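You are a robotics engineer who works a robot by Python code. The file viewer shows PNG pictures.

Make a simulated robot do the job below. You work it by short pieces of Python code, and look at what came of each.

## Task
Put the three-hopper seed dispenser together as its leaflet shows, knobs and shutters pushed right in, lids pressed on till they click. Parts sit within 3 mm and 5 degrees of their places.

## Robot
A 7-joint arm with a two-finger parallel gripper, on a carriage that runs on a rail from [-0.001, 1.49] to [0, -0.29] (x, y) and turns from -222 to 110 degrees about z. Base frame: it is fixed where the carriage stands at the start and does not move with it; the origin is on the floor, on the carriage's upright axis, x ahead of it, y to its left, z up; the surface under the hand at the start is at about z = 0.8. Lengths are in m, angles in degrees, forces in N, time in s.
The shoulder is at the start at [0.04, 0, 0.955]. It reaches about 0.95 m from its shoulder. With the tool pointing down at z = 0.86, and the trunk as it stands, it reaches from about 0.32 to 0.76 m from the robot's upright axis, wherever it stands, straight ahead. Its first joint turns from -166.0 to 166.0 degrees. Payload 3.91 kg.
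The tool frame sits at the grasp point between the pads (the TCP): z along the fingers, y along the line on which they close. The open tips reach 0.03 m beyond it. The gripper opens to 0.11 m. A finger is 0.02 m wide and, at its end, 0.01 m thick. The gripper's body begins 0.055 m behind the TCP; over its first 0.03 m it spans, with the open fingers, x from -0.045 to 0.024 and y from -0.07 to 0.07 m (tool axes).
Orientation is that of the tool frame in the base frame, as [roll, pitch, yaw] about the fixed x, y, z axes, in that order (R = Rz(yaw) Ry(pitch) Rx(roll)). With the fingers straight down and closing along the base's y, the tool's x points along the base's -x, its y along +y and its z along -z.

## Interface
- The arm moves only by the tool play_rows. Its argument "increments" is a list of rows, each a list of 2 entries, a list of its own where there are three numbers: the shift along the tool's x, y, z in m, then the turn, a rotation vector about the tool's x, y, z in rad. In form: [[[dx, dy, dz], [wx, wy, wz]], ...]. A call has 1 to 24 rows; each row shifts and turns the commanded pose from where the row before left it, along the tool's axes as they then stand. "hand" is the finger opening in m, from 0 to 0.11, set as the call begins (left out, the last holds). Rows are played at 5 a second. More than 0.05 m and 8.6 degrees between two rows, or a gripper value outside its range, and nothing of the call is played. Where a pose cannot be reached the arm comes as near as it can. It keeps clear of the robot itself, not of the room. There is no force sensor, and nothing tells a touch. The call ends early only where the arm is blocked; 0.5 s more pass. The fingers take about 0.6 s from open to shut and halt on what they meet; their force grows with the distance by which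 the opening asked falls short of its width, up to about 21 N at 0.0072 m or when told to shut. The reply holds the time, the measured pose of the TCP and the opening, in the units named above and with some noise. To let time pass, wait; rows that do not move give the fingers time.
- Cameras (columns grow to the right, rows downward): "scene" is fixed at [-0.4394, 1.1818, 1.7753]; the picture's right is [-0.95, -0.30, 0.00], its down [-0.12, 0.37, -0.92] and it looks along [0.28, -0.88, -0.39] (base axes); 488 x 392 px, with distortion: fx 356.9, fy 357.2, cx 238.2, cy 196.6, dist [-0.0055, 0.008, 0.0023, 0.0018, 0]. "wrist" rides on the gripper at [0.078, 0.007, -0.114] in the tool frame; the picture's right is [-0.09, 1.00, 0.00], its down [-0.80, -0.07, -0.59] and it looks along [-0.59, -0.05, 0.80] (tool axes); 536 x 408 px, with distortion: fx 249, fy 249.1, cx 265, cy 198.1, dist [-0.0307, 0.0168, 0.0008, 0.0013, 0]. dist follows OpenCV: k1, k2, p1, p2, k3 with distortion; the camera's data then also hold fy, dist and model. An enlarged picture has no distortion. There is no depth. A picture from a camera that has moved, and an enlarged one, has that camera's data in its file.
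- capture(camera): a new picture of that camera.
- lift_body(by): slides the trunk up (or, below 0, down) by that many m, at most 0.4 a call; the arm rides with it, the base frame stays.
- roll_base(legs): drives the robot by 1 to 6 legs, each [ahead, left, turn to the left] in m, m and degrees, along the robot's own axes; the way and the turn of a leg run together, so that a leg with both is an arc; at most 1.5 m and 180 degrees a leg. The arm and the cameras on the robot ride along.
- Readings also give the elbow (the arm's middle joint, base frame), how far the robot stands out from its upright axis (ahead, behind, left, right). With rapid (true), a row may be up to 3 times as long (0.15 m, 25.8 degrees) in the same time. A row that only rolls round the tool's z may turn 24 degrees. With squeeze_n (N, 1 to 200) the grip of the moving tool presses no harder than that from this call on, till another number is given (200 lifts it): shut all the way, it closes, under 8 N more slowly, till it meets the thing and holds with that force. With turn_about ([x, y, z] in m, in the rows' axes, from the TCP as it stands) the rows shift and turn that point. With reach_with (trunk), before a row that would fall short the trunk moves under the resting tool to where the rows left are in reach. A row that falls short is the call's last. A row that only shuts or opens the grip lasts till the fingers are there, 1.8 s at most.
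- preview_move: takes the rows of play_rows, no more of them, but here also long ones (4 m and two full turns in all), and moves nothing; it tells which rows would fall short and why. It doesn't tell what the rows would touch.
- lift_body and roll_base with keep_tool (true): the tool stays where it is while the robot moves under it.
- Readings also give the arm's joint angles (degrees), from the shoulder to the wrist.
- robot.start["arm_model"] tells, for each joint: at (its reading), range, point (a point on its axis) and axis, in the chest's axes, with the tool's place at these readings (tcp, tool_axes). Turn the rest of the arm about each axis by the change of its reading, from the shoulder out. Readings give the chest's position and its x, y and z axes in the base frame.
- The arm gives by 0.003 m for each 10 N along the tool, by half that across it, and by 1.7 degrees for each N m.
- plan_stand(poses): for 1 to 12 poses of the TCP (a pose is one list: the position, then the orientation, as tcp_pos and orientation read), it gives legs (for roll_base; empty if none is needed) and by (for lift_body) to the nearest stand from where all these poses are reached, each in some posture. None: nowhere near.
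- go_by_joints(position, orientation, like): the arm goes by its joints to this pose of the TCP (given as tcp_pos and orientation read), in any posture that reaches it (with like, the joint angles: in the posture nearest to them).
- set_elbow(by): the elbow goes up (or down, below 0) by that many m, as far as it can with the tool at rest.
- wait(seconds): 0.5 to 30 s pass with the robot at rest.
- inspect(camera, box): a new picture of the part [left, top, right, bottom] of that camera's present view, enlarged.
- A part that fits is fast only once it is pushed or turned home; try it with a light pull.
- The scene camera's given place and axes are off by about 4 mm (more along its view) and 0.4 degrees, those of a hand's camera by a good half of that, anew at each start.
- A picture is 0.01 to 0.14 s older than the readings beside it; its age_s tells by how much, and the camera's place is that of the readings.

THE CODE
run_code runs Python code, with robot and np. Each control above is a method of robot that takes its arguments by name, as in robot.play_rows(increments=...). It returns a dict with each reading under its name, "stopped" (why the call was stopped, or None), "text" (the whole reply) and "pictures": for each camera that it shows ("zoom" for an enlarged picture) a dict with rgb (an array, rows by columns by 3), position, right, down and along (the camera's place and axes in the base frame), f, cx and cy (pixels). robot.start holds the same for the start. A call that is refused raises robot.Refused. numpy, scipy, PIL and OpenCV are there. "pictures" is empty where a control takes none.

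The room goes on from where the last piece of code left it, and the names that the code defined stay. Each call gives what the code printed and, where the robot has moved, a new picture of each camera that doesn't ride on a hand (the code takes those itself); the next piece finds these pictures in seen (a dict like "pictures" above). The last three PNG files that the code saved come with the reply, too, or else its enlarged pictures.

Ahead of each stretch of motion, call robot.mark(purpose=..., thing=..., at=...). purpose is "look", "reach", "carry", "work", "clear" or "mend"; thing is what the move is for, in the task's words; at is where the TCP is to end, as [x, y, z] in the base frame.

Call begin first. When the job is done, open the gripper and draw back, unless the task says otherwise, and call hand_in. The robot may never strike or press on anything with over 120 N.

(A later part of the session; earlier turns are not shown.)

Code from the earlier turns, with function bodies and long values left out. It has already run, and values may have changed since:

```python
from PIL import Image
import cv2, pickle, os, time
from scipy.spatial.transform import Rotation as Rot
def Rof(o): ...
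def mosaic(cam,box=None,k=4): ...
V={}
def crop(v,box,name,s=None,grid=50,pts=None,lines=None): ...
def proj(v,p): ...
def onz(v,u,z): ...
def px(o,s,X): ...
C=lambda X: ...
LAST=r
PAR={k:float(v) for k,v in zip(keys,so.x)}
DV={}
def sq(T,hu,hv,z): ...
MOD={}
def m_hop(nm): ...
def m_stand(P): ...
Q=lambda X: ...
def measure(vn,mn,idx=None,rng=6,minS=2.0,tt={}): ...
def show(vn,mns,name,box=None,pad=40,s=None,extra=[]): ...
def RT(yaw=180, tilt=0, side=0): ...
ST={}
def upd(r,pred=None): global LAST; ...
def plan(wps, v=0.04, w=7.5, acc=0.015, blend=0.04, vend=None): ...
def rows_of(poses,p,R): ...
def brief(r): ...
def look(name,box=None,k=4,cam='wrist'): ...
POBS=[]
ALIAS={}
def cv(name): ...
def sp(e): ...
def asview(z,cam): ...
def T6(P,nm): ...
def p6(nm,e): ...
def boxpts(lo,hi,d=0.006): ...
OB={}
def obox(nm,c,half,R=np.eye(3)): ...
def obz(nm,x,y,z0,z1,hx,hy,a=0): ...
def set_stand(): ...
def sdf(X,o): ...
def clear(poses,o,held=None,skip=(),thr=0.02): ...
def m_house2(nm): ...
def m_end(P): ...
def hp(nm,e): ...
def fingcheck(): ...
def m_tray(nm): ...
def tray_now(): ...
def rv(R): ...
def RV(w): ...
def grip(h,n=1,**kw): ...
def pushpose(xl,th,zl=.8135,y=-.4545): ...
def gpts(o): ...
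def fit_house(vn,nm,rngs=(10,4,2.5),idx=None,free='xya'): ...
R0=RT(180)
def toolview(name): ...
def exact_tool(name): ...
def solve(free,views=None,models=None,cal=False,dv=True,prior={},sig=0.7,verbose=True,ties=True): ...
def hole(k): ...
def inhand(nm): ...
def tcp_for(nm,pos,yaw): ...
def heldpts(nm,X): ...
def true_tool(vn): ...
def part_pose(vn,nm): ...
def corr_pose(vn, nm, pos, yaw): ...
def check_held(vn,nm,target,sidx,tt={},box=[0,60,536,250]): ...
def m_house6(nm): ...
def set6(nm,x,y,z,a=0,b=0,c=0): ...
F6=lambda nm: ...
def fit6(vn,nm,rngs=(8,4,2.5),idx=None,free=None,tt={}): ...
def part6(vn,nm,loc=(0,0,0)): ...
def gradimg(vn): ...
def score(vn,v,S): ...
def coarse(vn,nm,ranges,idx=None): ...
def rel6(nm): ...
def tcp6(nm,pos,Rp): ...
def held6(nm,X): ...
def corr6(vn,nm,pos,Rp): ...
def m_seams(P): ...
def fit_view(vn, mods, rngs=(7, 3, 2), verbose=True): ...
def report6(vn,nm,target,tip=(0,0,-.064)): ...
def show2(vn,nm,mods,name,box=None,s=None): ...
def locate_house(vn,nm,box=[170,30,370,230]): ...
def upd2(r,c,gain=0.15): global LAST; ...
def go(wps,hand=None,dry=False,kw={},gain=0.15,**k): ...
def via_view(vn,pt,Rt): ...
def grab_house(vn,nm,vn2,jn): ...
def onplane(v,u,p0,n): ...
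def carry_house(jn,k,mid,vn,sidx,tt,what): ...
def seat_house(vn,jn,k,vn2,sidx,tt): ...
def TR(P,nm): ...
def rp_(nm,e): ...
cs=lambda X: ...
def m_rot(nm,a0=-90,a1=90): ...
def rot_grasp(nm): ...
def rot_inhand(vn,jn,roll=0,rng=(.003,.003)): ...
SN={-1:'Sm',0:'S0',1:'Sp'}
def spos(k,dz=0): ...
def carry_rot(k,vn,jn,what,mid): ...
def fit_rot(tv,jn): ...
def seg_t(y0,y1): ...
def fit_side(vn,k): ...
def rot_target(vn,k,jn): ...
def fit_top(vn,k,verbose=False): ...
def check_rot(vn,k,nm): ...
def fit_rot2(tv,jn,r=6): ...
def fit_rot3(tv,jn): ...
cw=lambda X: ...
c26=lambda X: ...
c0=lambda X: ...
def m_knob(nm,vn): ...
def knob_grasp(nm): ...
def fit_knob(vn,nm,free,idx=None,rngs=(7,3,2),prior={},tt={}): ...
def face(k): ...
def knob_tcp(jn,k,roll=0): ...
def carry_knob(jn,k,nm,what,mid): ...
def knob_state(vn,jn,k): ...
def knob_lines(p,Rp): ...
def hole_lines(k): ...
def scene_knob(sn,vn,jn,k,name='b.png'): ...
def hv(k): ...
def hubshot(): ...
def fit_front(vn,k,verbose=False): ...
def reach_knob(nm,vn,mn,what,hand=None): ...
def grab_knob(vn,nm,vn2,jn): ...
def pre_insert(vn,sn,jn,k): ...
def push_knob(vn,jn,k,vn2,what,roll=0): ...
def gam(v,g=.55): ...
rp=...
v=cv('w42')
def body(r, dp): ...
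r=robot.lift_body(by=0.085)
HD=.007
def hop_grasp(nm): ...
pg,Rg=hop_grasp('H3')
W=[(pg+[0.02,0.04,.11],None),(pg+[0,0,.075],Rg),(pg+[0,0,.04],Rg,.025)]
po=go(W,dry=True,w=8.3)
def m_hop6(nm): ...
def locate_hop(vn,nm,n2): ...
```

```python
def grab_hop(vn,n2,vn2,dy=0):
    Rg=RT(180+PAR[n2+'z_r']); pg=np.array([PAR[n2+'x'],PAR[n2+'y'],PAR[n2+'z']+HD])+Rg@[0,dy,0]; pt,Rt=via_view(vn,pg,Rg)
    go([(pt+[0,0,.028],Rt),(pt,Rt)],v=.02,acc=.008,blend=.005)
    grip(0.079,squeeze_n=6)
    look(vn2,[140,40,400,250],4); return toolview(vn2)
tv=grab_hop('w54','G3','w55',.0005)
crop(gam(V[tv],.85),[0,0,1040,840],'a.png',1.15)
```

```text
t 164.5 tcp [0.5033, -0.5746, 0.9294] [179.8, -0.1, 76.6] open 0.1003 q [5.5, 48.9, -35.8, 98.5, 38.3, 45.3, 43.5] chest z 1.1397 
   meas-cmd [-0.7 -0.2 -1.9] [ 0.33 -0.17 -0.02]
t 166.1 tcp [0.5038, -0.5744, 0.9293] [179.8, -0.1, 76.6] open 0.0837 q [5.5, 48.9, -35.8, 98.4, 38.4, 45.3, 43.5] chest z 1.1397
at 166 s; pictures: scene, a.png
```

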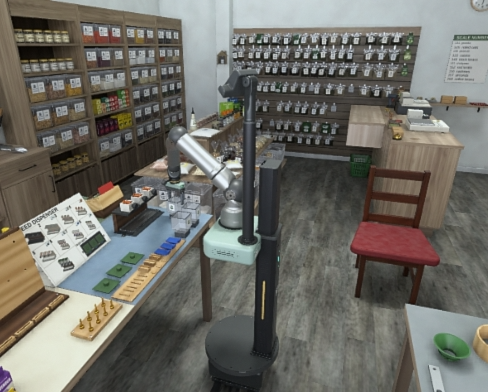

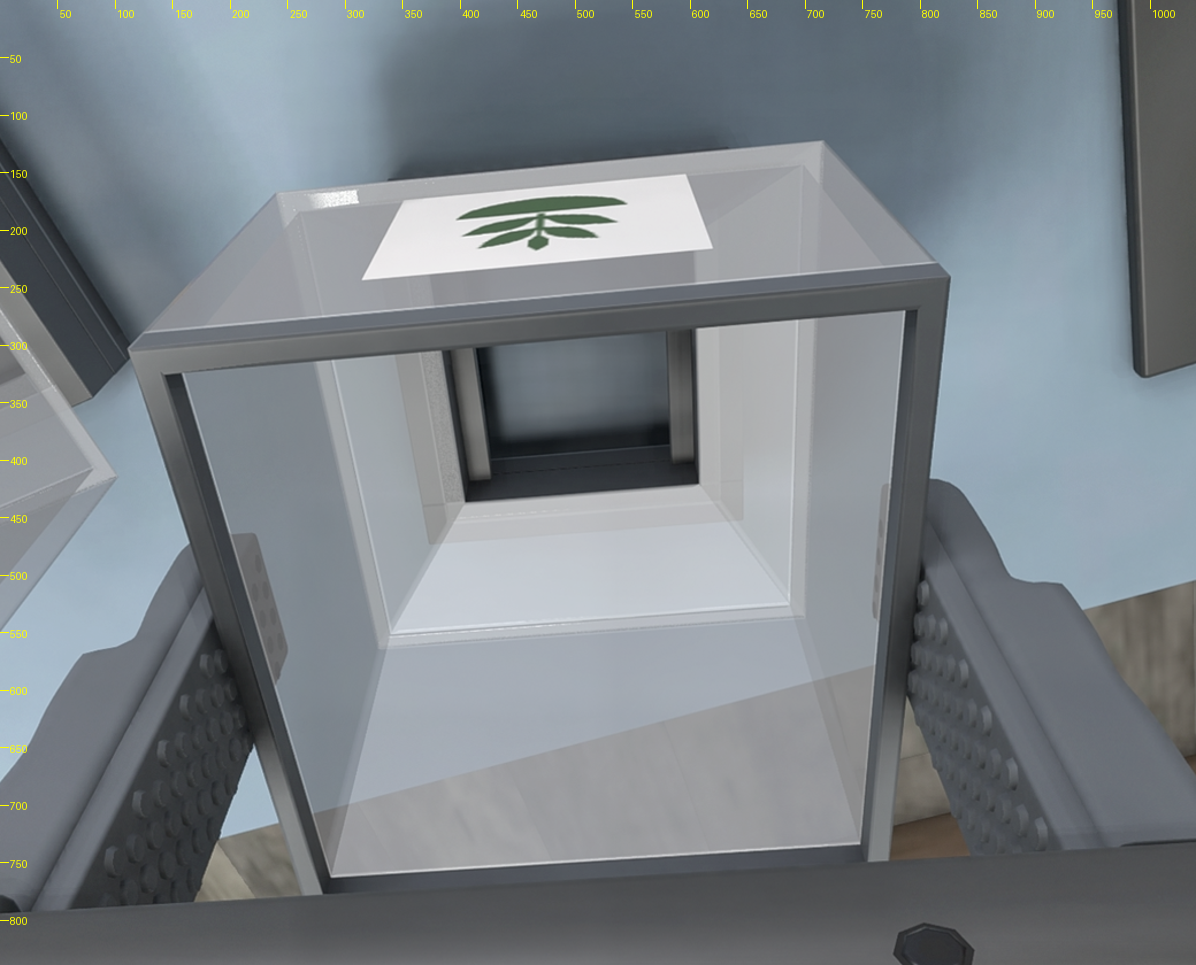

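```python
PAR.update(Hr=.004,Hb=.072,co=.022,cd=.094,Hw=.042,lw=.02,l0=.018,l1=.056)
set6('F1',0,0.0003,-.008)
for X,e in [((129,349),'-Hh,-Hh,0'),((951,276),'-Hh,Hh,0'),((163,375),'-Hh+Ht,-Hh+Ht,0'),((917,310),'-Hh+Ht,Hh-Ht,0'),((331,878),'Hh-Ht,-Hh+Ht,-Hr'),((861,844),'Hh-Ht,Hh-Ht,-Hr'),((143,333),'-Hh,-Hh,-Hr'),((939,262),'-Hh,Hh,-Hr'),
 ((277,193),'-Hw,-Hw,-Hb'),((823,141),'-Hw,Hw,-Hb'),((465,503),'co,-co,-cd'),((699,484),'co,co,-cd'),((361,280),'-Hh,-lw,-l0'),((713,248),'-Hh,lw,-l0'),((403,201),'-Hh,-lw,-l1'),((685,174),'-Hh,lw,-l1')]:
    POBS.append((tv,'F1',p6('F1',e),np.array(px((0,0),1.15,X))))
pw,Rw=true_tool('w55'); a=Rot.from_matrix(R0@Rw.T@Rof([0,0,PAR['G3z_r']])).as_euler('xyz',degrees=True); print(a)
rp=solve(F6('F1')+'Ht Hr Hb co cd lw l0 l1'.split(),views=[tv],models=['F1'],dv=False,ties=False,prior={'F1x_r':(a[0],.2),'F1y_r':(a[1],.2),'cd':(.094,.001)}); print(rp)
def m_hop6(nm):
    def g(P):
        T=T6(P,nm); h=P['Hh']; i=h-P['Ht']; w=P['Hw']; c=P['co']; d=P['cd']; r=P['Hr']; lw=P['lw']
        S=sq(T,h,h,0)+sq(T,i,i,0)+sq(T,i,i,-r)[1:]   #0-7, 8:+v 9:+u 10:-v
        S+=[(T(-w,-w,-P['Hb']),T(-w,w,-P['Hb'])),(T(-w,-w,-r),T(-w,-w,-P['Hb'])),(T(-w,w,-r),T(-w,w,-P['Hb']))] #11-13
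        S+=[(T(c,-c,-d),T(c,c,-d)),(T(c,-c,-d),T(-.003,-c,-d)),(T(c,c,-d),T(-.003,c,-d))] #14-16
        S+=[(T(-h,-lw,-P['l0']),T(-h,lw,-P['l0'])),(T(-h,-lw,-P['l1']),T(-h,lw,-P['l1'])),(T(-h,-h,-r),T(-h,h,-r))] #17-19
        return S
    return g
MOD['F1']=m_hop6('F1'); HIDX=[0,1,3,4,8,9,10,11,12,13,14,15,16,17,18,19]; HTT={1:(.05,.45),3:(.55,.95)}
POBS[:]=[o for o in POBS if o[1]!='F1']
print(fit6(tv,'F1',rngs=(3,2),idx=HIDX,tt=HTT)); show(tv,['F1'],'a.png',box=[80,90,860,800],s=1.3)
```

```text
[-0.2208  0.066   0.1639]
F1x=-0.0005(0.0001) F1y=0.0004(0.0001) F1z=-0.0057(0.0002) F1x_r=-0.17(0.08) F1y_r=0.41(0.09) F1z_r=0.06(0.05) Ht=0.0030(0.0001) Hr=0.0049(0.0002) Hb=0.0728(0.0005) co=0.0237(0.0002) cd=0.0961(0.0007) lw=0.0203(0.0001) l0=0.0180(0.0004) l1=0.0575(0.0006)
w55t/F1.pt n16 0.3 
{('w55t', 'F1.pt'): {0: [-1.7, -0.1], 1: [-0.1, -0.2], 2: [0.9, -0.2], 3: [0.6, -0.9], 4: [0.3, -0.5], 5: [-0.5, -0.0], 6: [-1.5, 0.5], 7: [-0.4, 0.3], 8: [-0.2, 0.1], 9: [-0.4, 0.0], 10: [1.0, 0.9], 11: [-0.9, 1.3], 12: [0.7, 0.1], 13: [0.1, 0.2], 14: [0.1, -0.2], 15: [1.1, 0.0]}}
F1x=-0.0005(0.0000) F1y=0.0004(0.0000) F1z=-0.0056(0.0001) F1x_r=-0.18(0.07) F1y_r=0.49(0.04) F1z_r=0.03(0.04)
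w55t/F1 n16 0.3 
{('w55t', 'F1'): {0: [0.2, 0.1], 1: [0.3, 0.2], 3: [0.3, 0.3], 4: [-0.3, -0.3], 8: [0.0, -0.0], 9: [-0.4, -0.5], 10: [-0.7, 0.3], 11: [-0.2, -0.3], 12: [-0.2, 1.0], 13: [0.3, -0.8], 14: [-0.5, -0.5], 15: [-0.5, -0.5], 16: [1.0, 1.0], 17: [-0.0, -0.1], 18: [0.0, -0.0], 19: [0.3, 0.2]}}
a.png origin 80 90 scale 1.3
at 166 s; pictures: a.png
```

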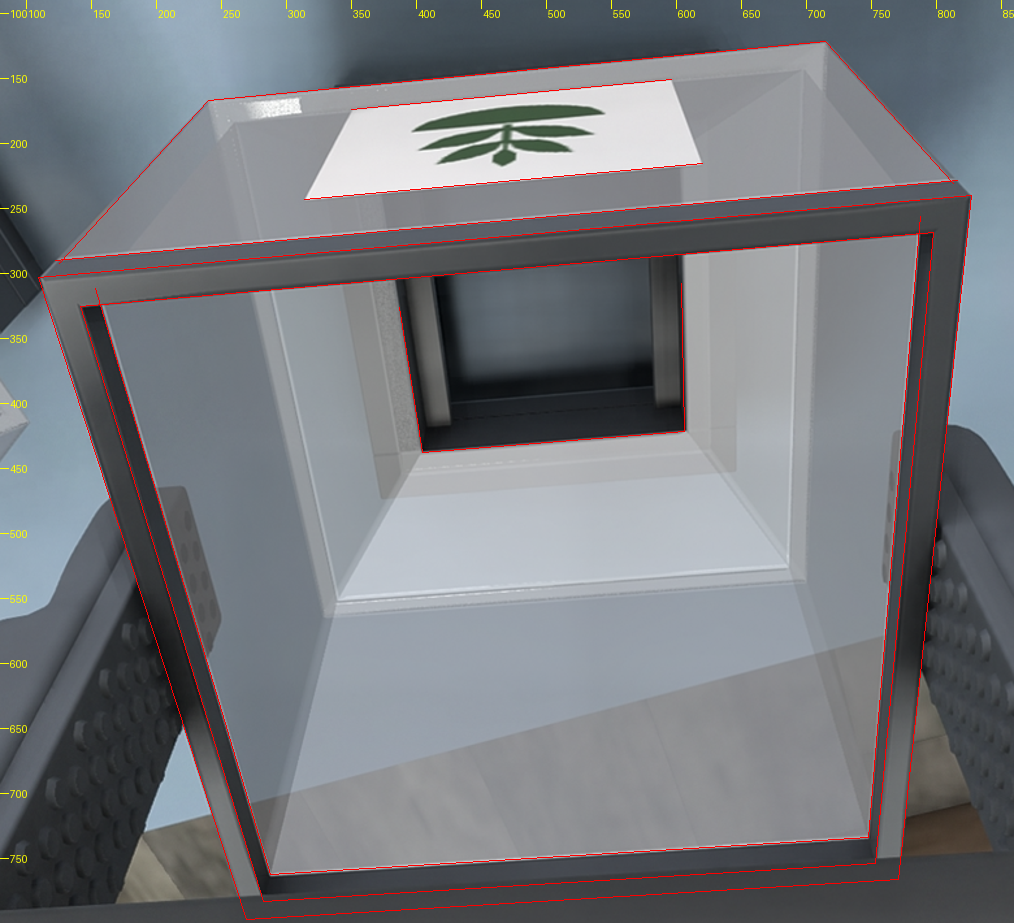

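```python
HOPP=np.vstack([boxpts([-.0423,-.0423,-.073],[.0423,.0423,0]),boxpts([-.033,-.033,-.12],[.033,.033,-.094])])
def hop_seat(k): return spos(k,.115)
def carry_hop(jn,k,nm,what,mid):
    OB.pop(nm); pt,Rt=tcp6(jn,hop_seat(k),Rof([0,0,PAR[SN[k]+'a']]))
    robot.mark(purpose='carry',thing=what,at=pt.round(4).tolist())
    W=[(ST['p']+[0,0,.075],ST['R'],.03)]+mid+[(pt+[-.02,0,.045],Rt),(pt+[0,0,.04],Rt),(pt+[0,0,.018],Rt,.015)]
    po=go(W,dry=True,w=8.3,blend=.03); clear(po,.084,held6(jn,HOPP)); return W
PAR['F1y_r']=.25
W=carry_hop('F1',-1,'H3','first hopper',[([.54,-.565,1.12],None)])
```

```text
19 every row is in reach
clear(19 rows): held-h-1 5@18, held-table 8@0, held-k-1 12@18
at 166 s; pictures: scene
```

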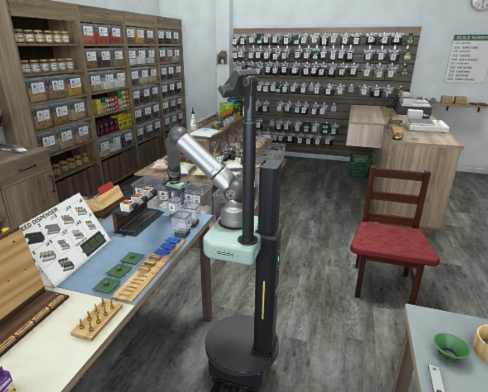

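```python
go(W,w=8.3,blend=.03,kw=dict(squeeze_n=12))
look('w56',[100,0,480,250],4); tv=toolview('w56'); V['s56']=mosaic('scene',[118,150,178,215],6)
p0=PAR['F1y_r']; PAR['F1y_r']=.49; fit6(tv,'F1',rngs=(4,2),idx=HIDX,tt=HTT)
show2('w56','F1',['shelf','Sm','S0'],'a.png',box=[0,0,1520,1000],s=.8)
```

```text
t 170.4 tcp [0.6871, -0.5591, 1.1127] [179.7, 0.2, -179.9] open 0.0837 q [16.1, 56.9, -18.1, 40.4, 15.5, 84.2, -28.1] chest z 1.1398 
   meas-cmd [-0.2  0.  -0.1] [ 0.12  0.05 -0.03]
F1x=-0.0006(0.0000) F1y=0.0004(0.0000) F1z=-0.0056(0.0001) F1x_r=-0.09(0.06) F1y_r=0.48(0.04) F1z_r=0.04(0.04)
w56t/F1 n16 0.3 
a.png origin 0 0 scale 0.8
at 170 s; pictures: scene, a.png
```

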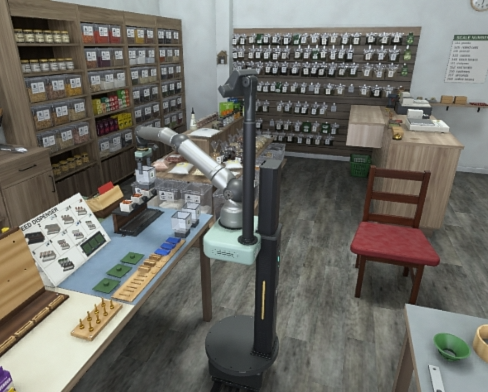

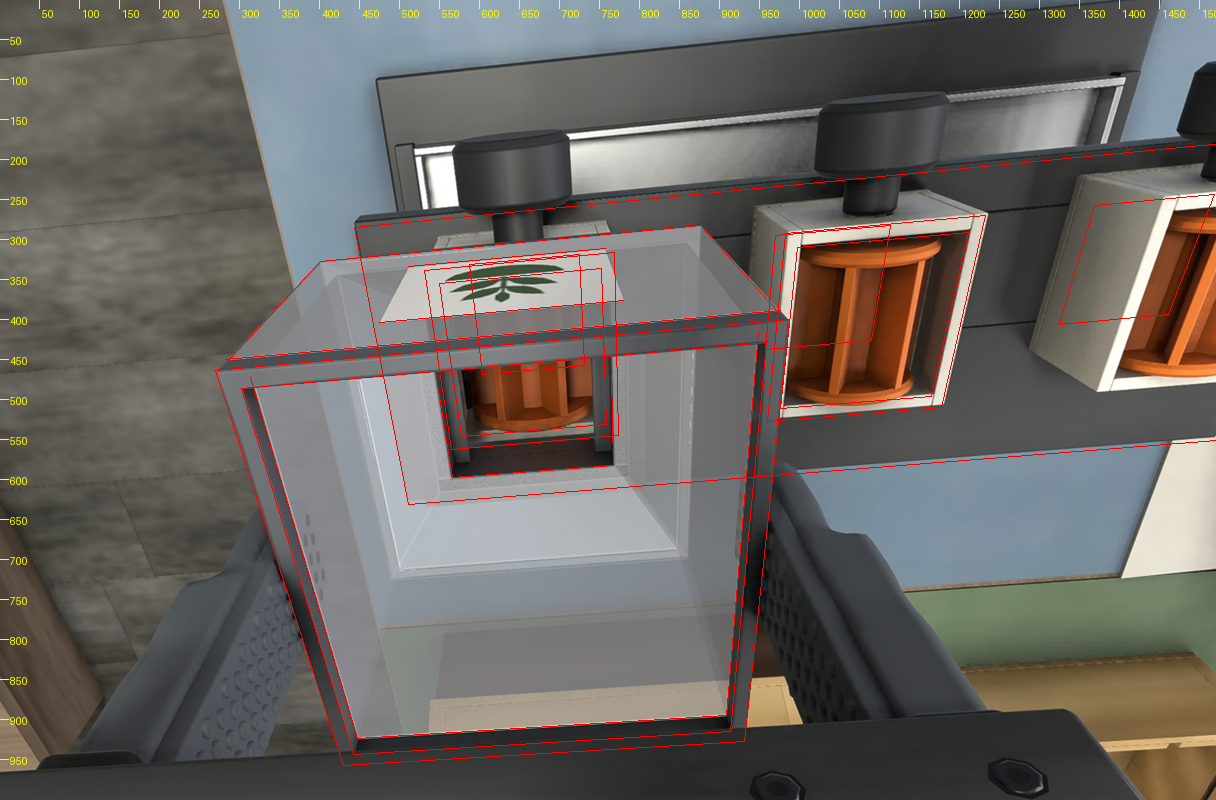

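```python
for k in SN: hv(k)
def fit_hopview(vn,k):
    nm=SN[k]; v0=k*PAR['p']; tb=lambda a,b:((a+PAR['bL'])/(2*PAR['bL']),(b+PAR['bL'])/(2*PAR['bL']))
    if k==-1:
        mods={'stand':([12,14,15,16,27,18],{12:seg_t(-.07,-.02),14:(.15,.5),15:(.86,.99),16:tb(-.16,.1),27:tb(-.16,.1),18:(.6,.98)}),'S0':([0,1,2,4,5,6],{2:(.05,.8),6:(.05,.8)})}; fr=['S0']
    if k==0:
        mods={'stand':([12,14,16,27,17,18],{12:seg_t(.03,.08),14:(.05,.22),16:tb(-.16,.16),27:tb(-.16,.16),18:(.6,.98),17:(.02,.35)}),'Sp':([0,1,2,4,5,6],{2:(.05,.8),6:(.05,.8)})}; fr=['Sp']
    if k==1:
        mods={'stand':([12,13,16,27,17,18],{12:seg_t(.13,.158),13:(.01,.14),16:tb(-.16,.16),27:tb(-.16,.16),18:(.7,.98),17:(.02,.35)})}; fr=[]
    mods[nm+'v']=([4,0,1],{4:(.03,.97),0:(.72,.98),1:(.72,.98)})
    fs=[m+c for m in fr+[nm] for c in 'xya']
    pr={m+c:(x,s) for kk,m in SN.items() for c,x,s in(('x',hole(kk)[0]+.0005,.0007),('y',hole(kk)[1],.0007),('a',PAR['yaw'],.7))}
    for g in(8,4,2.5):
        for m,(idx,tt) in mods.items(): measure(vn,m,idx,rng=g,tt=tt)
        rp=solve(fs,views=[vn],models=list(mods),ties=False,prior=pr,verbose=g<3)
    print('DV',(DV[vn]*1000).round(1),'view-cmd',((true_tool(vn)[0]-ST['cp'])*1000).round(1))
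def collar_lines(vn,jn):
    p,Rp=part6(vn,jn); T=lambda u,v,w:p+Rp@[u,v,w]; c=PAR['cc']
    return sq(T,c,c,-.12)[:2]+sq(T,c,c,-.094)[:2]+[(T(a*c,b*c,-.12),T(a*c,b*c,-.094)) for a,b in((-1,-1),(-1,1),(1,1))]+sq(T,.0423,.0423,0)
def scene_hop(sn,vn,jn,k,name='b.png'):
    c=proj(cv(sn),spos(k,.01)); box=[c[0]-70,c[1]-50,c[0]+70,c[1]+55]
    crop(gam(cv(sn),.7),box,'t.png',4.5,0,lines=collar_lines(vn,jn)+MOD[SN[k]](PAR)[:2]+MOD[SN[k]+'v'](PAR)[:3]); a=np.array(Image.open('t.png')); crop(gam(cv(sn),.7),box,'t.png',4.5,0); b=np.array(Image.open('t.png')); os.remove('t.png')
    Image.fromarray(np.hstack([a,b])).save(name)
fit_hopview('w56',-1); report6('w56','F1',hop_seat(-1),(0,0,-.115)); scene_hop('s56','w56','F1',-1)
show('w56',['Smv'],'a.png',box=[480,230,830,380],s=3.4)
```

```text
S0x=0.6867(0.0001) S0y=-0.4534(0.0002) S0a=0.09(0.14) Smx=0.6869(0.0002) Smy=-0.5581(0.0002) Sma=0.15(0.24)
w56/stand n6 0.3 ; w56/S0 n6 0.2 ; w56/Smv n3 0.2 
DV [ 0.1  0.6  0.6 -2.5  0.4  0.5] view-cmd [-0.3 -0.6 -0.5]
top off [-0.5 -1.2 17.5] tip off [-0.9 -0.9 17.5] ang [0.17 0.2  0.  ] DV [ 0.1  0.6  0.6 -2.5  0.4  0.5]
a.png origin 480 230 scale 3.4
at 170 s; pictures: b.png, a.png
```

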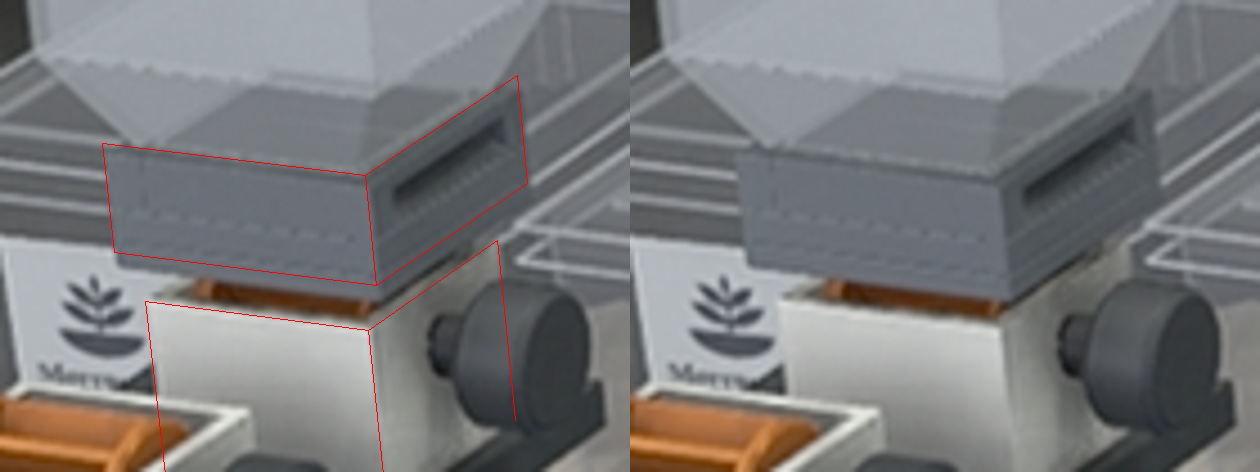

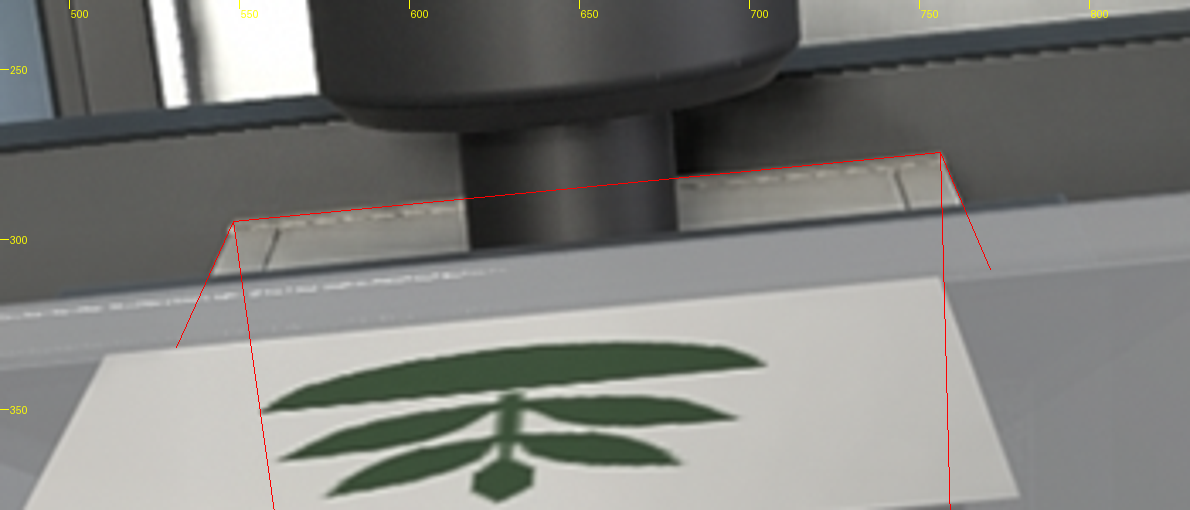

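```python
v=cv('w56'); zb_=part6('w56','F1',(0,0,-.123))[0][2]
E=np.array([onz(v,px((480,230),3.4,X),zb_) for X in[(60,294),(1062,195)]]); print((E-spos(-1))*1000,np.linalg.norm(E[1]-E[0]))
PAR['F1y_r']=.35
def seat_hop(vn,jn,k,vn2,sn,over=.0):
    pt,Rt=corr6(vn,jn,hop_seat(k),Rof([0,0,PAR[SN[k]+'a']]))
    go([(pt+[0,0,.013],Rt),(pt+[0,0,-over],Rt)],v=.006,acc=.004,blend=.002,gain=0)
    look(vn2,[100,0,480,250],3); tv=toolview(vn2); V[sn]=mosaic('scene',{-1:[118,150,178,215],0:[108,155,168,220],1:[98,160,158,225]}[k],6)
    coarse(tv,jn,{jn+'x':(.002,.0004),jn+'z':(.003,.0005)},idx=HIDX); fit6(tv,jn,rngs=(3,2),idx=HIDX,tt=HTT); fit_hopview(vn2,k); report6(vn2,jn,hop_seat(k),(0,0,-.115)); scene_hop(sn,vn2,jn,k)
seat_hop('w56','F1',-1,'w57','s57',0.0)
```

```text
[[-33.736  -33.8659   9.5485]
 [-34.031   31.7838   9.5485]] 0.06565035134558461
t 171.5 tcp [0.6864, -0.5573, 1.0982] [179.8, 0.3, -179.9] open 0.0837 q [15.7, 57.2, -18.0, 42.3, 15.4, 82.0, -28.1] chest z 1.14 
   meas-cmd [-1.3  0.6  2.9] [ 0.18  0.01 -0.09]
F1x=-0.0006(0.0001) F1y=0.0004(0.0001) F1z=-0.0055(0.0001) F1x_r=-0.19(0.08) F1y_r=0.57(0.06) F1z_r=0.01(0.06)
w57t/F1 n16 0.2 [3]
S0x=0.6867(0.0001) S0y=-0.4533(0.0003) S0a=0.05(0.17) Smx=0.6869(0.0002) Smy=-0.5582(0.0002) Sma=0.09(0.30)
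w57/stand n6 0.5 ; w57/S0 n6 0.1 ; w57/Smv n3 0.1 
DV [ 0.   0.1  0.7 -1.7  0.3  0.2] view-cmd [-0.   0.   2.9]
top off [0.3 0.7 3.5] tip off [-0.1  0.6  3.5] ang [-0.05  0.22 -0.01] DV [ 0.   0.1  0.7 -1.7  0.3  0.2]
at 172 s; pictures: scene, b.png
```

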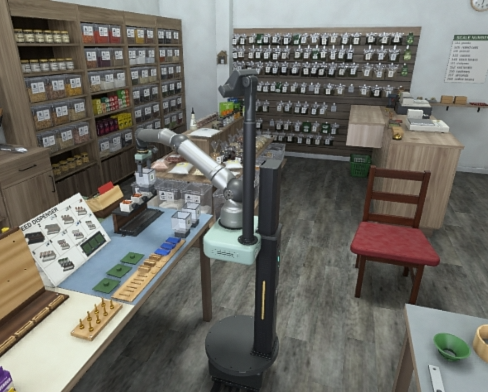

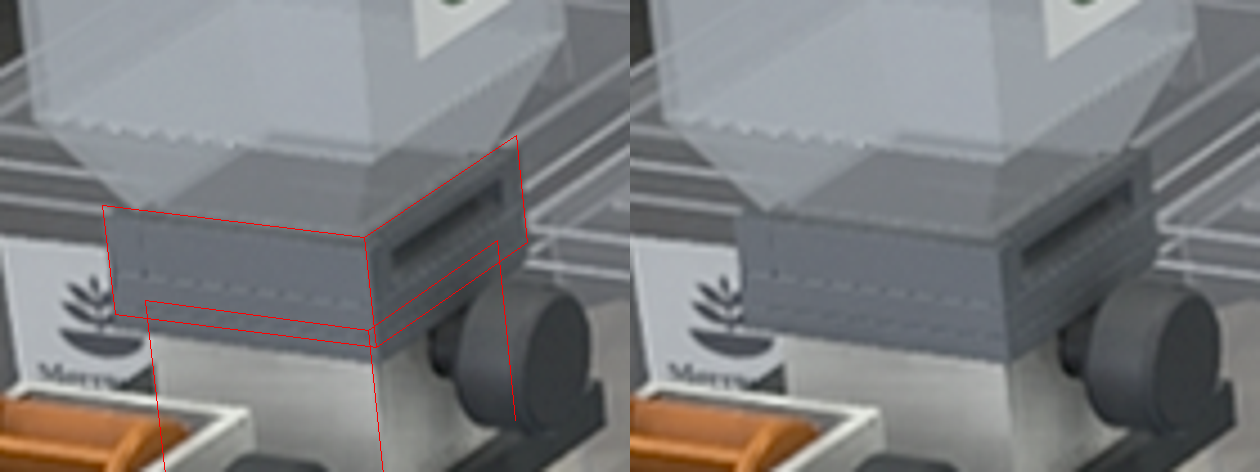

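```python
def hop_seat(k): return spos(k,.1183)
def add_hop(k): c=spos(k); obz('U%d'%k,c[0],c[1],1.019,1.0925,.0425,.0425); obz('Uc%d'%k,c[0],c[1],.969,.997,.033,.033); obz('Uf%d'%k,c[0],c[1],.997,1.019,.036,.036)
add_hop(-1)
robot.mark(purpose='clear',thing='first hopper',at=(ST['p']+[0,0,.04]).round(4).tolist())
grip(0.098,squeeze_n=7)
def reach_hop(nm,vn,n2,what,mid):
    pg,Rg=hop_grasp(nm); robot.mark(purpose='reach',thing=what,at=pg.round(4).tolist())
    W=[(ST['p']+[-.002,0,.042],ST['R'],.02)]+mid+[(pg+[0,0,.085],Rg),(pg+[0,0,.04],Rg,.025)]
    po=plan(W,blend=.018,v=.045); clear(po+[(pg,Rg)],.098); go(W,blend=.018,v=.045,hand=.098)
    look(vn,[140,0,400,240],3); set6(n2,PAR[nm+'x'],PAR[nm+'y'],PAR['Hz']+.002,0,0,PAR[nm+'a']); MOD[n2]=m_hop6(n2); ii=[0,1,2,3,4,6,8,9,10,11,12,13,17,18]
    coarse(vn,n2,{n2+'x':(.004,.0004),n2+'y':(.003,.0004),n2+'z':(.003,.001)},idx=ii)
    fit6(vn,n2,rngs=(3,2),idx=ii,free=[n2+c for c in('x','y','z','z_r')]); show(vn,[n2],'a.png',box=[0,100,780,720],s=1.2); print('view-cmd',(true_tool(vn)[0]-ST['cp'])*1000)
reach_hop('H2','w58','G2','second hopper',[([.60,-.548,1.135],None)])
```

```text
t 172.2 tcp [0.6862, -0.5577, 1.0955] [179.8, 0.2, -179.9] open 0.0978 q [15.6, 57.2, -18.0, 42.7, 15.4, 81.7, -28.1] chest z 1.1397 
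clear(15 rows): fing-H2 4@14, fing-U-1 6@1, fing-H1 17@14
t 175.3 tcp [0.3809, -0.5149, 0.9686] [180.0, -0.1, -176.6] open 0.0978 q [17.3, 26.1, -17.9, 125.3, 15.3, 30.6, -50.2] chest z 1.1397 
   meas-cmd [0.7 1.6 0.7] [-0.01  0.1  -0.25]
G2x=0.3813(0.0001) G2y=-0.5166(0.0001) G2z=0.9263(0.0001) G2z_r=3.66(0.07)
w58/G2 n14 0.2 
a.png origin 0 100 scale 1.2
view-cmd [1.5769 1.1944 2.0912]
at 175 s; pictures: scene, a.png
```

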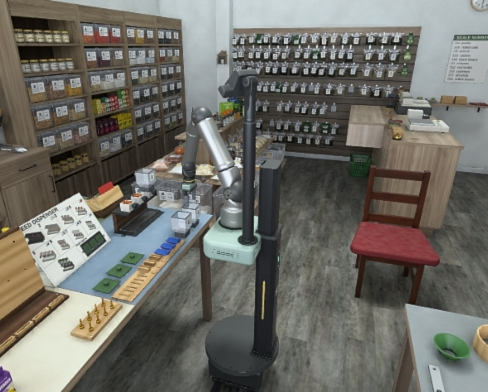

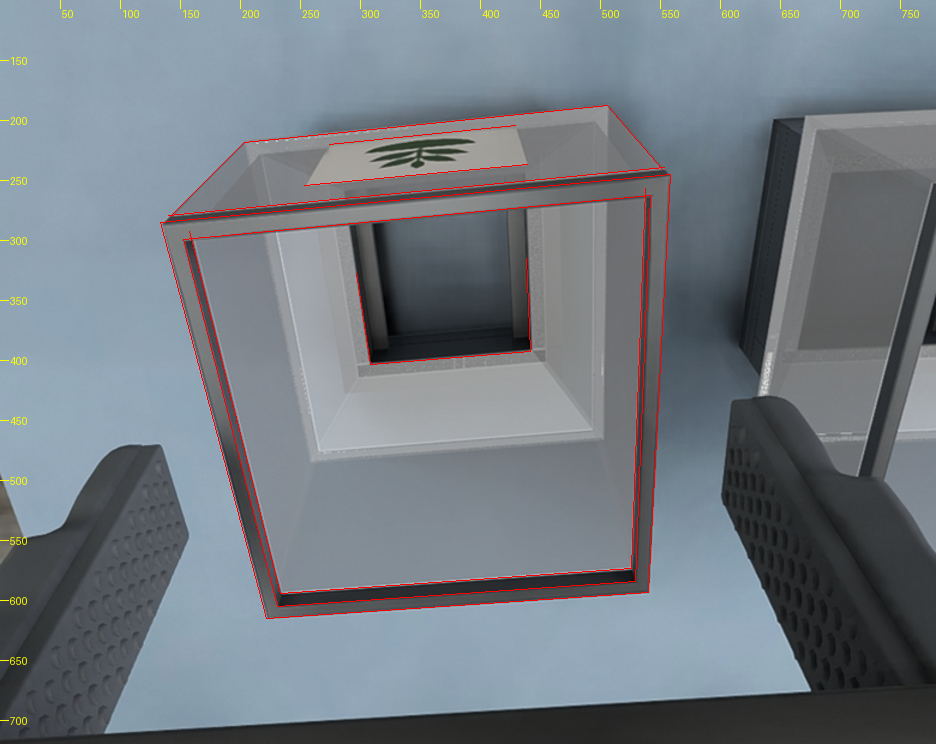

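```python
HOPP=np.vstack([boxpts([-.0423,-.0423,-.073],[.0423,.0423,0]),boxpts([-.033,-.033,-.123],[.033,.033,-.096])])
def hop_in_hand(tv,jn,name='c.png'):
    set6(jn,0,.0004,-HD,0,.3,0); MOD[jn]=m_hop6(jn); coarse(tv,jn,{jn+'x':(.004,.0003),jn+'z':(.003,.0005)},idx=HIDX); fit6(tv,jn,rngs=(4,2),idx=HIDX,tt=HTT); show(tv,[jn],name,box=[80,90,860,800],s=.9)
    assert abs(ST['open']-.0837)<.001 and abs(PAR[jn+'y_r'])<1.5 and abs(PAR[jn+'x'])<.003
tv=grab_hop('w58','G2','w59'); hop_in_hand(tv,'F2')
def over_hop(W,vn,sn,jn,k):
    go(W,w=8.3,blend=.03,kw=dict(squeeze_n=12))
    look(vn,[100,0,480,250],4); tv=toolview(vn); V[sn]=mosaic('scene',{-1:[118,150,178,215],0:[108,155,168,220],1:[98,160,158,225]}[k],6)
    fit6(tv,jn,rngs=(4,2),idx=HIDX,tt=HTT); PAR[jn+'y_r']-=.12; fit_hopview(vn,k); report6(vn,jn,hop_seat(k),(0,0,-.118)); scene_hop(sn,vn,jn,k)
    show2(vn,jn,['shelf',SN[k]+'v'],'a.png',box=[0,0,1520,700],s=.8)
def collar_lines(vn,jn):
    p,Rp=part6(vn,jn); T=lambda u,v,w:p+Rp@[u,v,w]; c=PAR['cc']
    return sq(T,c,c,-.123)[:2]+sq(T,c,c,-.096)[:2]+[(T(a*c,b*c,-.123),T(a*c,b*c,-.096)) for a,b in((-1,-1),(-1,1),(1,1))]
W=carry_hop('F2',0,'H2','second hopper',[([.47,-.47,1.11],None),([.57,-.4535,1.14],RT(180.1))])
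```

```text
t 176.5 tcp [0.3796, -0.5172, 0.9304] [-180.0, -0.1, -176.1] open 0.0978 q [19.4, 31.3, -15.8, 125.4, 19.0, 25.5, -54.4] chest z 1.1401 
   meas-cmd [-0.1  0.6 -0.8] [-0.03  0.1   0.07]
t 177.9 tcp [0.3795, -0.517, 0.9305] [-179.9, -0.1, -176.1] open 0.084 q [19.4, 31.3, -15.9, 125.5, 19.0, 25.5, -54.4] chest z 1.1401 
F2x=0.0006(0.0000) F2y=0.0003(0.0000) F2z=-0.0065(0.0001) F2x_r=0.03(0.06) F2y_r=0.38(0.04) F2z_r=-0.23(0.04)
w59t/F2 n16 0.3 
c.png origin 80 90 scale 0.9
16 every row is in reach
clear(16 rows): held-table 4@0, held-h0 6@15, fing-U-1 10@15, held-k0 13@15
at 178 s; pictures: scene, c.png
```

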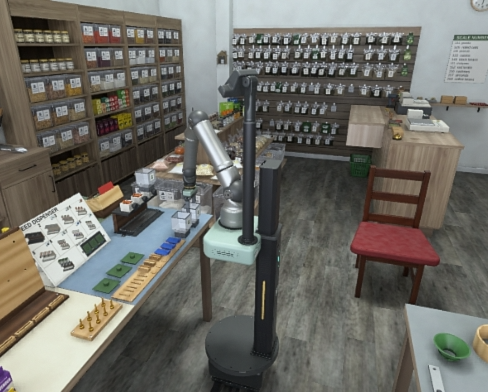

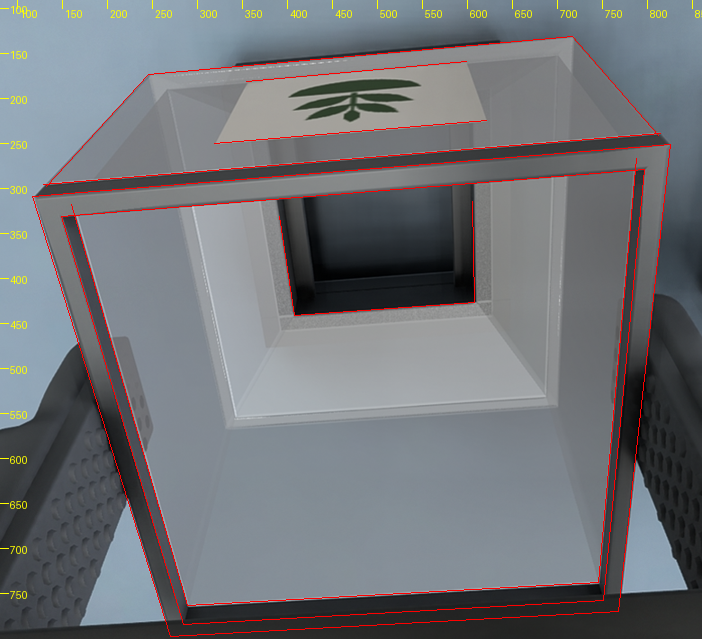

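```python
over_hop(W,'w60','s60','F2',0)
```

```text
t 181.5 tcp [0.6869, -0.4546, 1.1167] [179.7, 0.5, -179.6] open 0.0839 q [5.3, 48.3, -18.1, 56.5, 14.2, 76.7, -21.4] chest z 1.1401 
   meas-cmd [ 0.9 -1.  -0.3] [ 0.33 -0.12  0.12]
F2x=0.0007(0.0000) F2y=0.0003(0.0000) F2z=-0.0065(0.0001) F2x_r=0.14(0.06) F2y_r=0.44(0.04) F2z_r=-0.23(0.05)
w60t/F2 n16 0.4 
Spx=0.6866(0.0001) Spy=-0.3493(0.0002) Spa=0.14(0.14) S0x=0.6869(0.0001) S0y=-0.4533(0.0002) S0a=0.11(0.25)
w60/stand n6 0.5 ; w60/Sp n6 0.2 ; w60/S0v n3 0.2 
DV [ 0.3 -0.2  0.2 -1.2  1.2 -0.2] view-cmd [ 0.2 -0.4 -0.7]
top off [ 0.3 -0.5 17.3] tip off [ 0.9  0.4 17.3] ang [ 0.44 -0.3   0.14] DV [ 0.3 -0.2  0.2 -1.2  1.2 -0.2]
a.png origin 0 0 scale 0.8
at 181 s; pictures: scene, b.png, a.png
```

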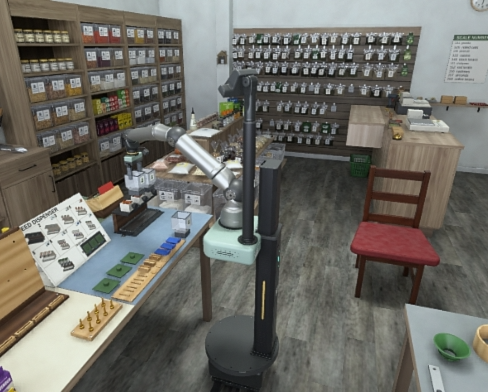

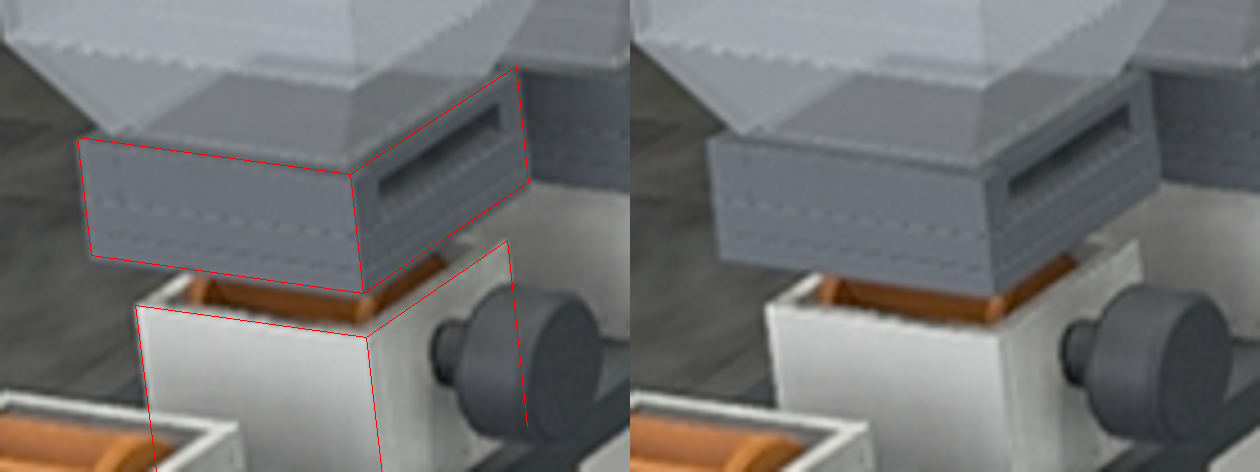

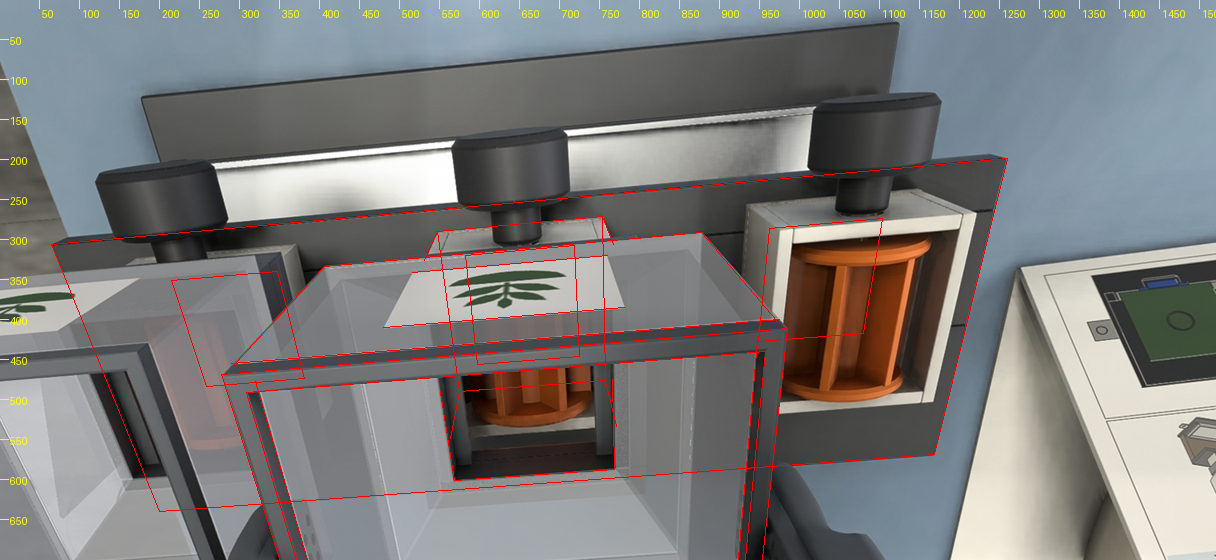

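```python
def seat_hop(vn,jn,k,vn2,sn,over=.002):
    q,_=part6(vn,jn,(0,0,-.1183)); pt=ST['p']+(spos(k)-q); Rt=ST['R']
    go([(pt+[0,0,.013],Rt),(pt+[0,0,-over],Rt)],v=.006,acc=.004,blend=.002,gain=0)
    look(vn2,[100,0,480,250],3); tv=toolview(vn2); V[sn]=mosaic('scene',{-1:[118,150,178,215],0:[108,155,168,220],1:[98,160,158,225]}[k],6)
    coarse(tv,jn,{jn+'x':(.002,.0004),jn+'z':(.003,.0005)},idx=HIDX); fit6(tv,jn,rngs=(3,2),idx=HIDX,tt=HTT); fit_hopview(vn2,k); report6(vn2,jn,hop_seat(k),(0,0,-.118)); scene_hop(sn,vn2,jn,k)
seat_hop('w60','F2',0,'w61','s61')
```

```text
t 182.6 tcp [0.6852, -0.4534, 1.1001] [179.8, 0.4, -179.6] open 0.0839 q [5.2, 48.7, -17.9, 58.5, 14.2, 74.4, -21.7] chest z 1.1402 
   meas-cmd [-0.   0.8  2.4] [ 0.18 -0.    0.1 ]
F2x=0.0007(0.0001) F2y=0.0003(0.0001) F2z=-0.0064(0.0001) F2x_r=0.15(0.08) F2y_r=0.43(0.06) F2z_r=-0.24(0.06)
w61t/F2 n16 0.2 
Spx=0.6868(0.0002) Spy=-0.3491(0.0003) Spa=0.18(0.17) S0x=0.6871(0.0002) S0y=-0.4531(0.0002) S0a=0.17(0.30)
w61/stand n6 0.5 ; w61/Sp n6 0.1 ; w61/S0v n3 0.2 
DV [-0.5 -0.3 -0.3 -0.5 -0.3 -0.5] view-cmd [0.3 1.  1.7]
top off [-0.9  0.2  0.4] tip off [-0.9  0.8  0.4] ang [ 0.31 -0.01  0.16] DV [-0.5 -0.3 -0.3 -0.5 -0.3 -0.5]
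at 183 s; pictures: scene, b.png
```

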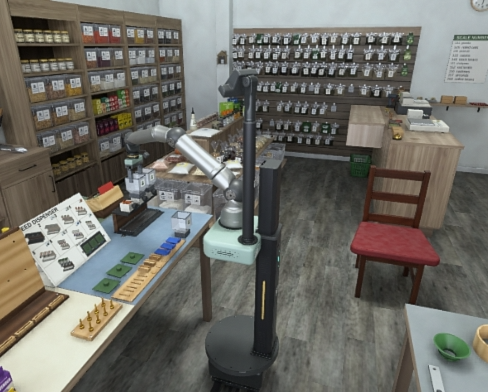

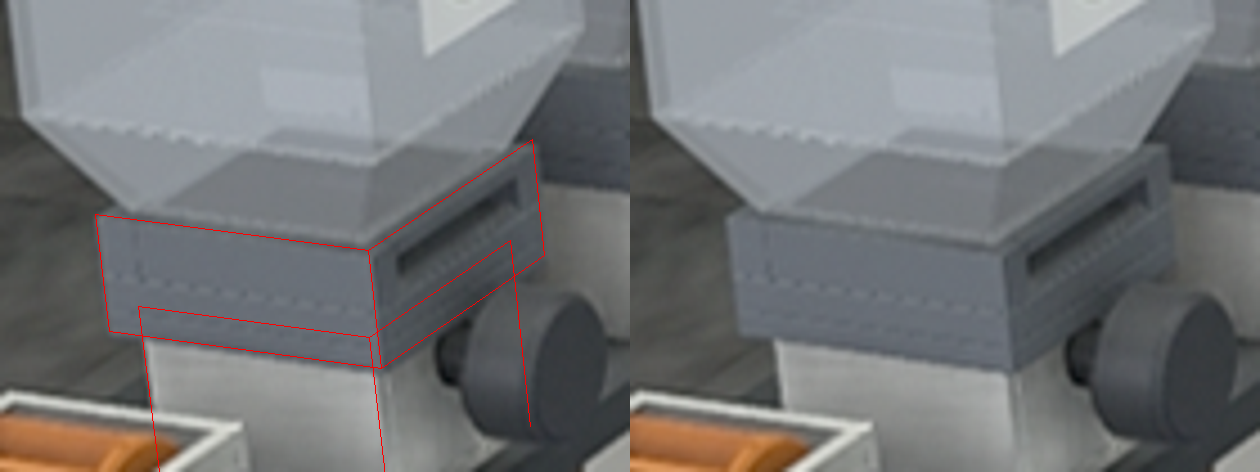

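```python
add_hop(0)
robot.mark(purpose='clear',thing='second hopper',at=(ST['p']+[0,0,.04]).round(4).tolist())
def let_go(h,dz=.002,**kw):
    r=robot.play_rows(increments=[[(ST['cR'].T@[0,0,dz]).tolist(),[0,0,0]],[[0,0,0],[0,0,0]]],hand=h,**kw); upd2(r,(ST['cp']+[0,0,dz],ST['cR']),0.1); brief(r)
let_go(.091,squeeze_n=7)
pg,Rg=hop_grasp('H1'); pg[2]+=.003; robot.mark(purpose='reach',thing='third hopper',at=pg.round(4).tolist())
W=[(ST['p']+[-.002,0,.042],ST['R'],.02),([.60,-.44,1.14],None),(pg+[0,0,.085],Rg),(pg+[0,0,.037],Rg,.025)]
po=plan(W,blend=.018,v=.045); clear(po+[(pg,Rg)],.091); go(W,blend=.018,v=.045)
vn,nm,n2='w62','H1','G1'
look(vn,[140,0,400,240],3); set6(n2,PAR[nm+'x'],PAR[nm+'y'],.924,0,0,PAR[nm+'a']); MOD[n2]=m_hop6(n2); ii=[0,1,2,3,4,6,8,9,10,11,12,13,17,18]
coarse(vn,n2,{n2+'x':(.004,.0004),n2+'y':(.003,.0004),n2+'z':(.003,.001)},idx=ii)
fit6(vn,n2,rngs=(3,2),idx=ii,free=[n2+c for c in('x','y','z','z_r')]); show(vn,[n2],'a.png',box=[0,100,780,720],s=1.1); print('view-cmd',(true_tool(vn)[0]-ST['cp'])*1000)
```

```text
t 183.5 tcp [0.6853, -0.4551, 1.1003] [179.7, 0.2, -179.6] open 0.0935 q [5.4, 48.9, -17.9, 58.1, 14.2, 74.8, -21.7] chest z 1.1401 
clear(15 rows): fing-H1 1@14, fing-U0 2@0, fing-U-1 5@0
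t 186.7 tcp [0.3812, -0.3902, 0.9697] [179.8, 0.0, -179.2] open 0.0904 q [-0.5, 21.0, -18.1, 134.7, 15.0, 26.2, -31.0] chest z 1.1395 
   meas-cmd [0.7 0.  1.8] [ 0.2   0.   -0.27]
G1x=0.3807(0.0001) G1y=-0.3899(0.0001) G1z=0.9249(0.0001) G1z_r=1.04(0.07)
w62/G1 n14 0.3 
a.png origin 0 100 scale 1.1
view-cmd [-0.3289 -0.6096  1.3452]
at 187 s; pictures: scene, a.png
```

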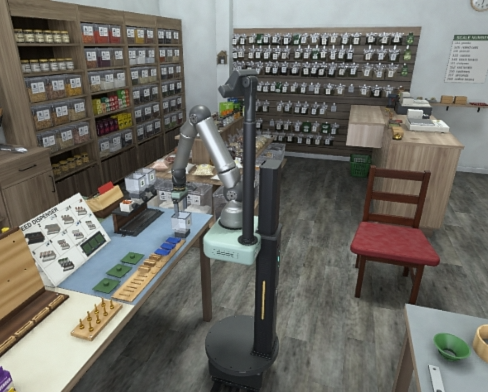

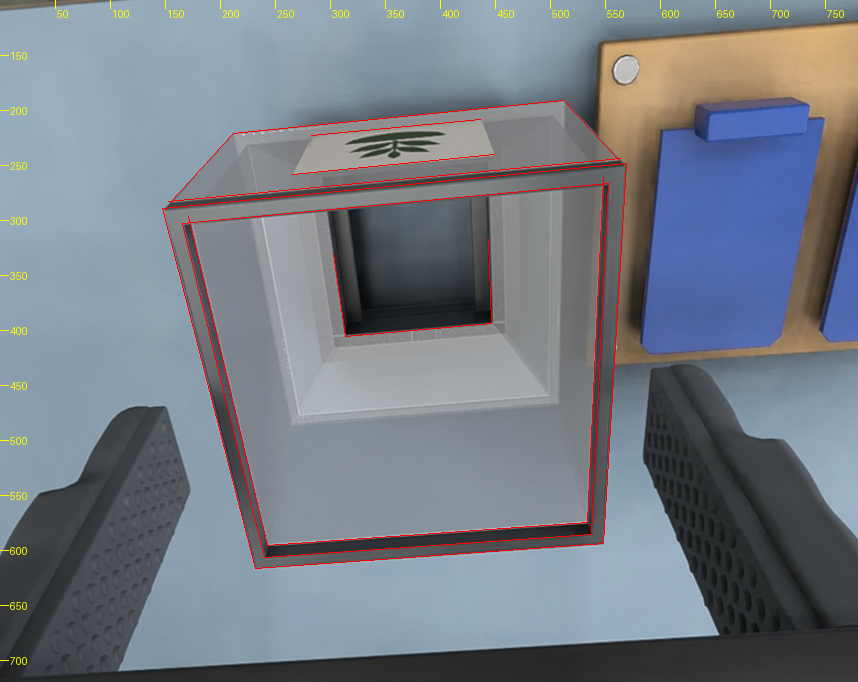

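```python
look('w62b',[300,30,470,160],4); ALIAS['w62b']='w62'
Rg=RT(180+PAR['G1z_r']); pg=np.array([PAR['G1x'],PAR['G1y'],PAR['G1z']+HD+.001]); pt,Rt=via_view('w62',pg,Rg)
go([(pt+[0,0,.028],Rt),(pt,Rt)],v=.016,acc=.007,blend=.005,hand=.098)
grip(0.079,squeeze_n=6)
look('w63',[140,40,400,250],4); tv=toolview('w63'); hop_in_hand(tv,'F3')
W=carry_hop('F3',1,'H1','third hopper',[([.47,-.36,1.11],None),([.57,-.349,1.14],RT(180.1))])
over_hop(W,'w64','s64','F3',1)
```

```text
t 187.9 tcp [0.3804, -0.3895, 0.9306] [-179.9, 0.0, -178.7] open 0.0976 q [2.8, 26.8, -14.1, 135.0, 18.2, 19.8, -34.1] chest z 1.1395 
   meas-cmd [-0.6 -0.3 -1. ] [0.12 0.05 0.08]
t 189.3 tcp [0.3803, -0.389, 0.9307] [-179.9, 0.0, -178.8] open 0.0839 q [2.8, 26.8, -14.0, 135.0, 18.2, 19.7, -34.1] chest z 1.1394 
F3x=-0.0005(0.0000) F3y=0.0003(0.0000) F3z=-0.0063(0.0001) F3x_r=0.25(0.07) F3y_r=0.48(0.04) F3z_r=-0.32(0.04)
w63t/F3 n16 0.4 
c.png origin 80 90 scale 0.9
15 every row is in reach
clear(15 rows): held-table 4@0, held-h1 6@14, fing-U0 9@14, held-k1 13@14, held-U0 19@13
t 192.8 tcp [0.686, -0.3499, 1.117] [-179.8, 0.4, -179.2] open 0.0838 q [-3.7, 44.8, -16.2, 62.5, 11.7, 73.7, -12.0] chest z 1.1395 
   meas-cmd [-1.3 -0.5  0.2] [0.05 0.08 0.29]
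F3x=-0.0004(0.0000) F3y=0.0003(0.0000) F3z=-0.0065(0.0001) F3x_r=0.20(0.07) F3y_r=0.50(0.04) F3z_r=-0.35(0.04)
w64t/F3 n16 0.3 
Spx=0.6868(0.0001) Spy=-0.3491(0.0002) Spa=0.29(0.25)
w64/stand n5 0.2 ; w64/Spv n3 0.2 
DV [-0.6 -0.2  0.3 -1.2 -0.2 -0.9] view-cmd [-0.1  0.5 -0. ]
top off [-0.3  0.4 17.9] tip off [ 0.1  0.2 17.9] ang [-0.1  -0.2   0.32] DV [-0.6 -0.2  0.3 -1.2 -0.2 -0.9]
a.png origin 0 0 scale 0.8
at 193 s; pictures: scene, c.png, b.png, a.png
```

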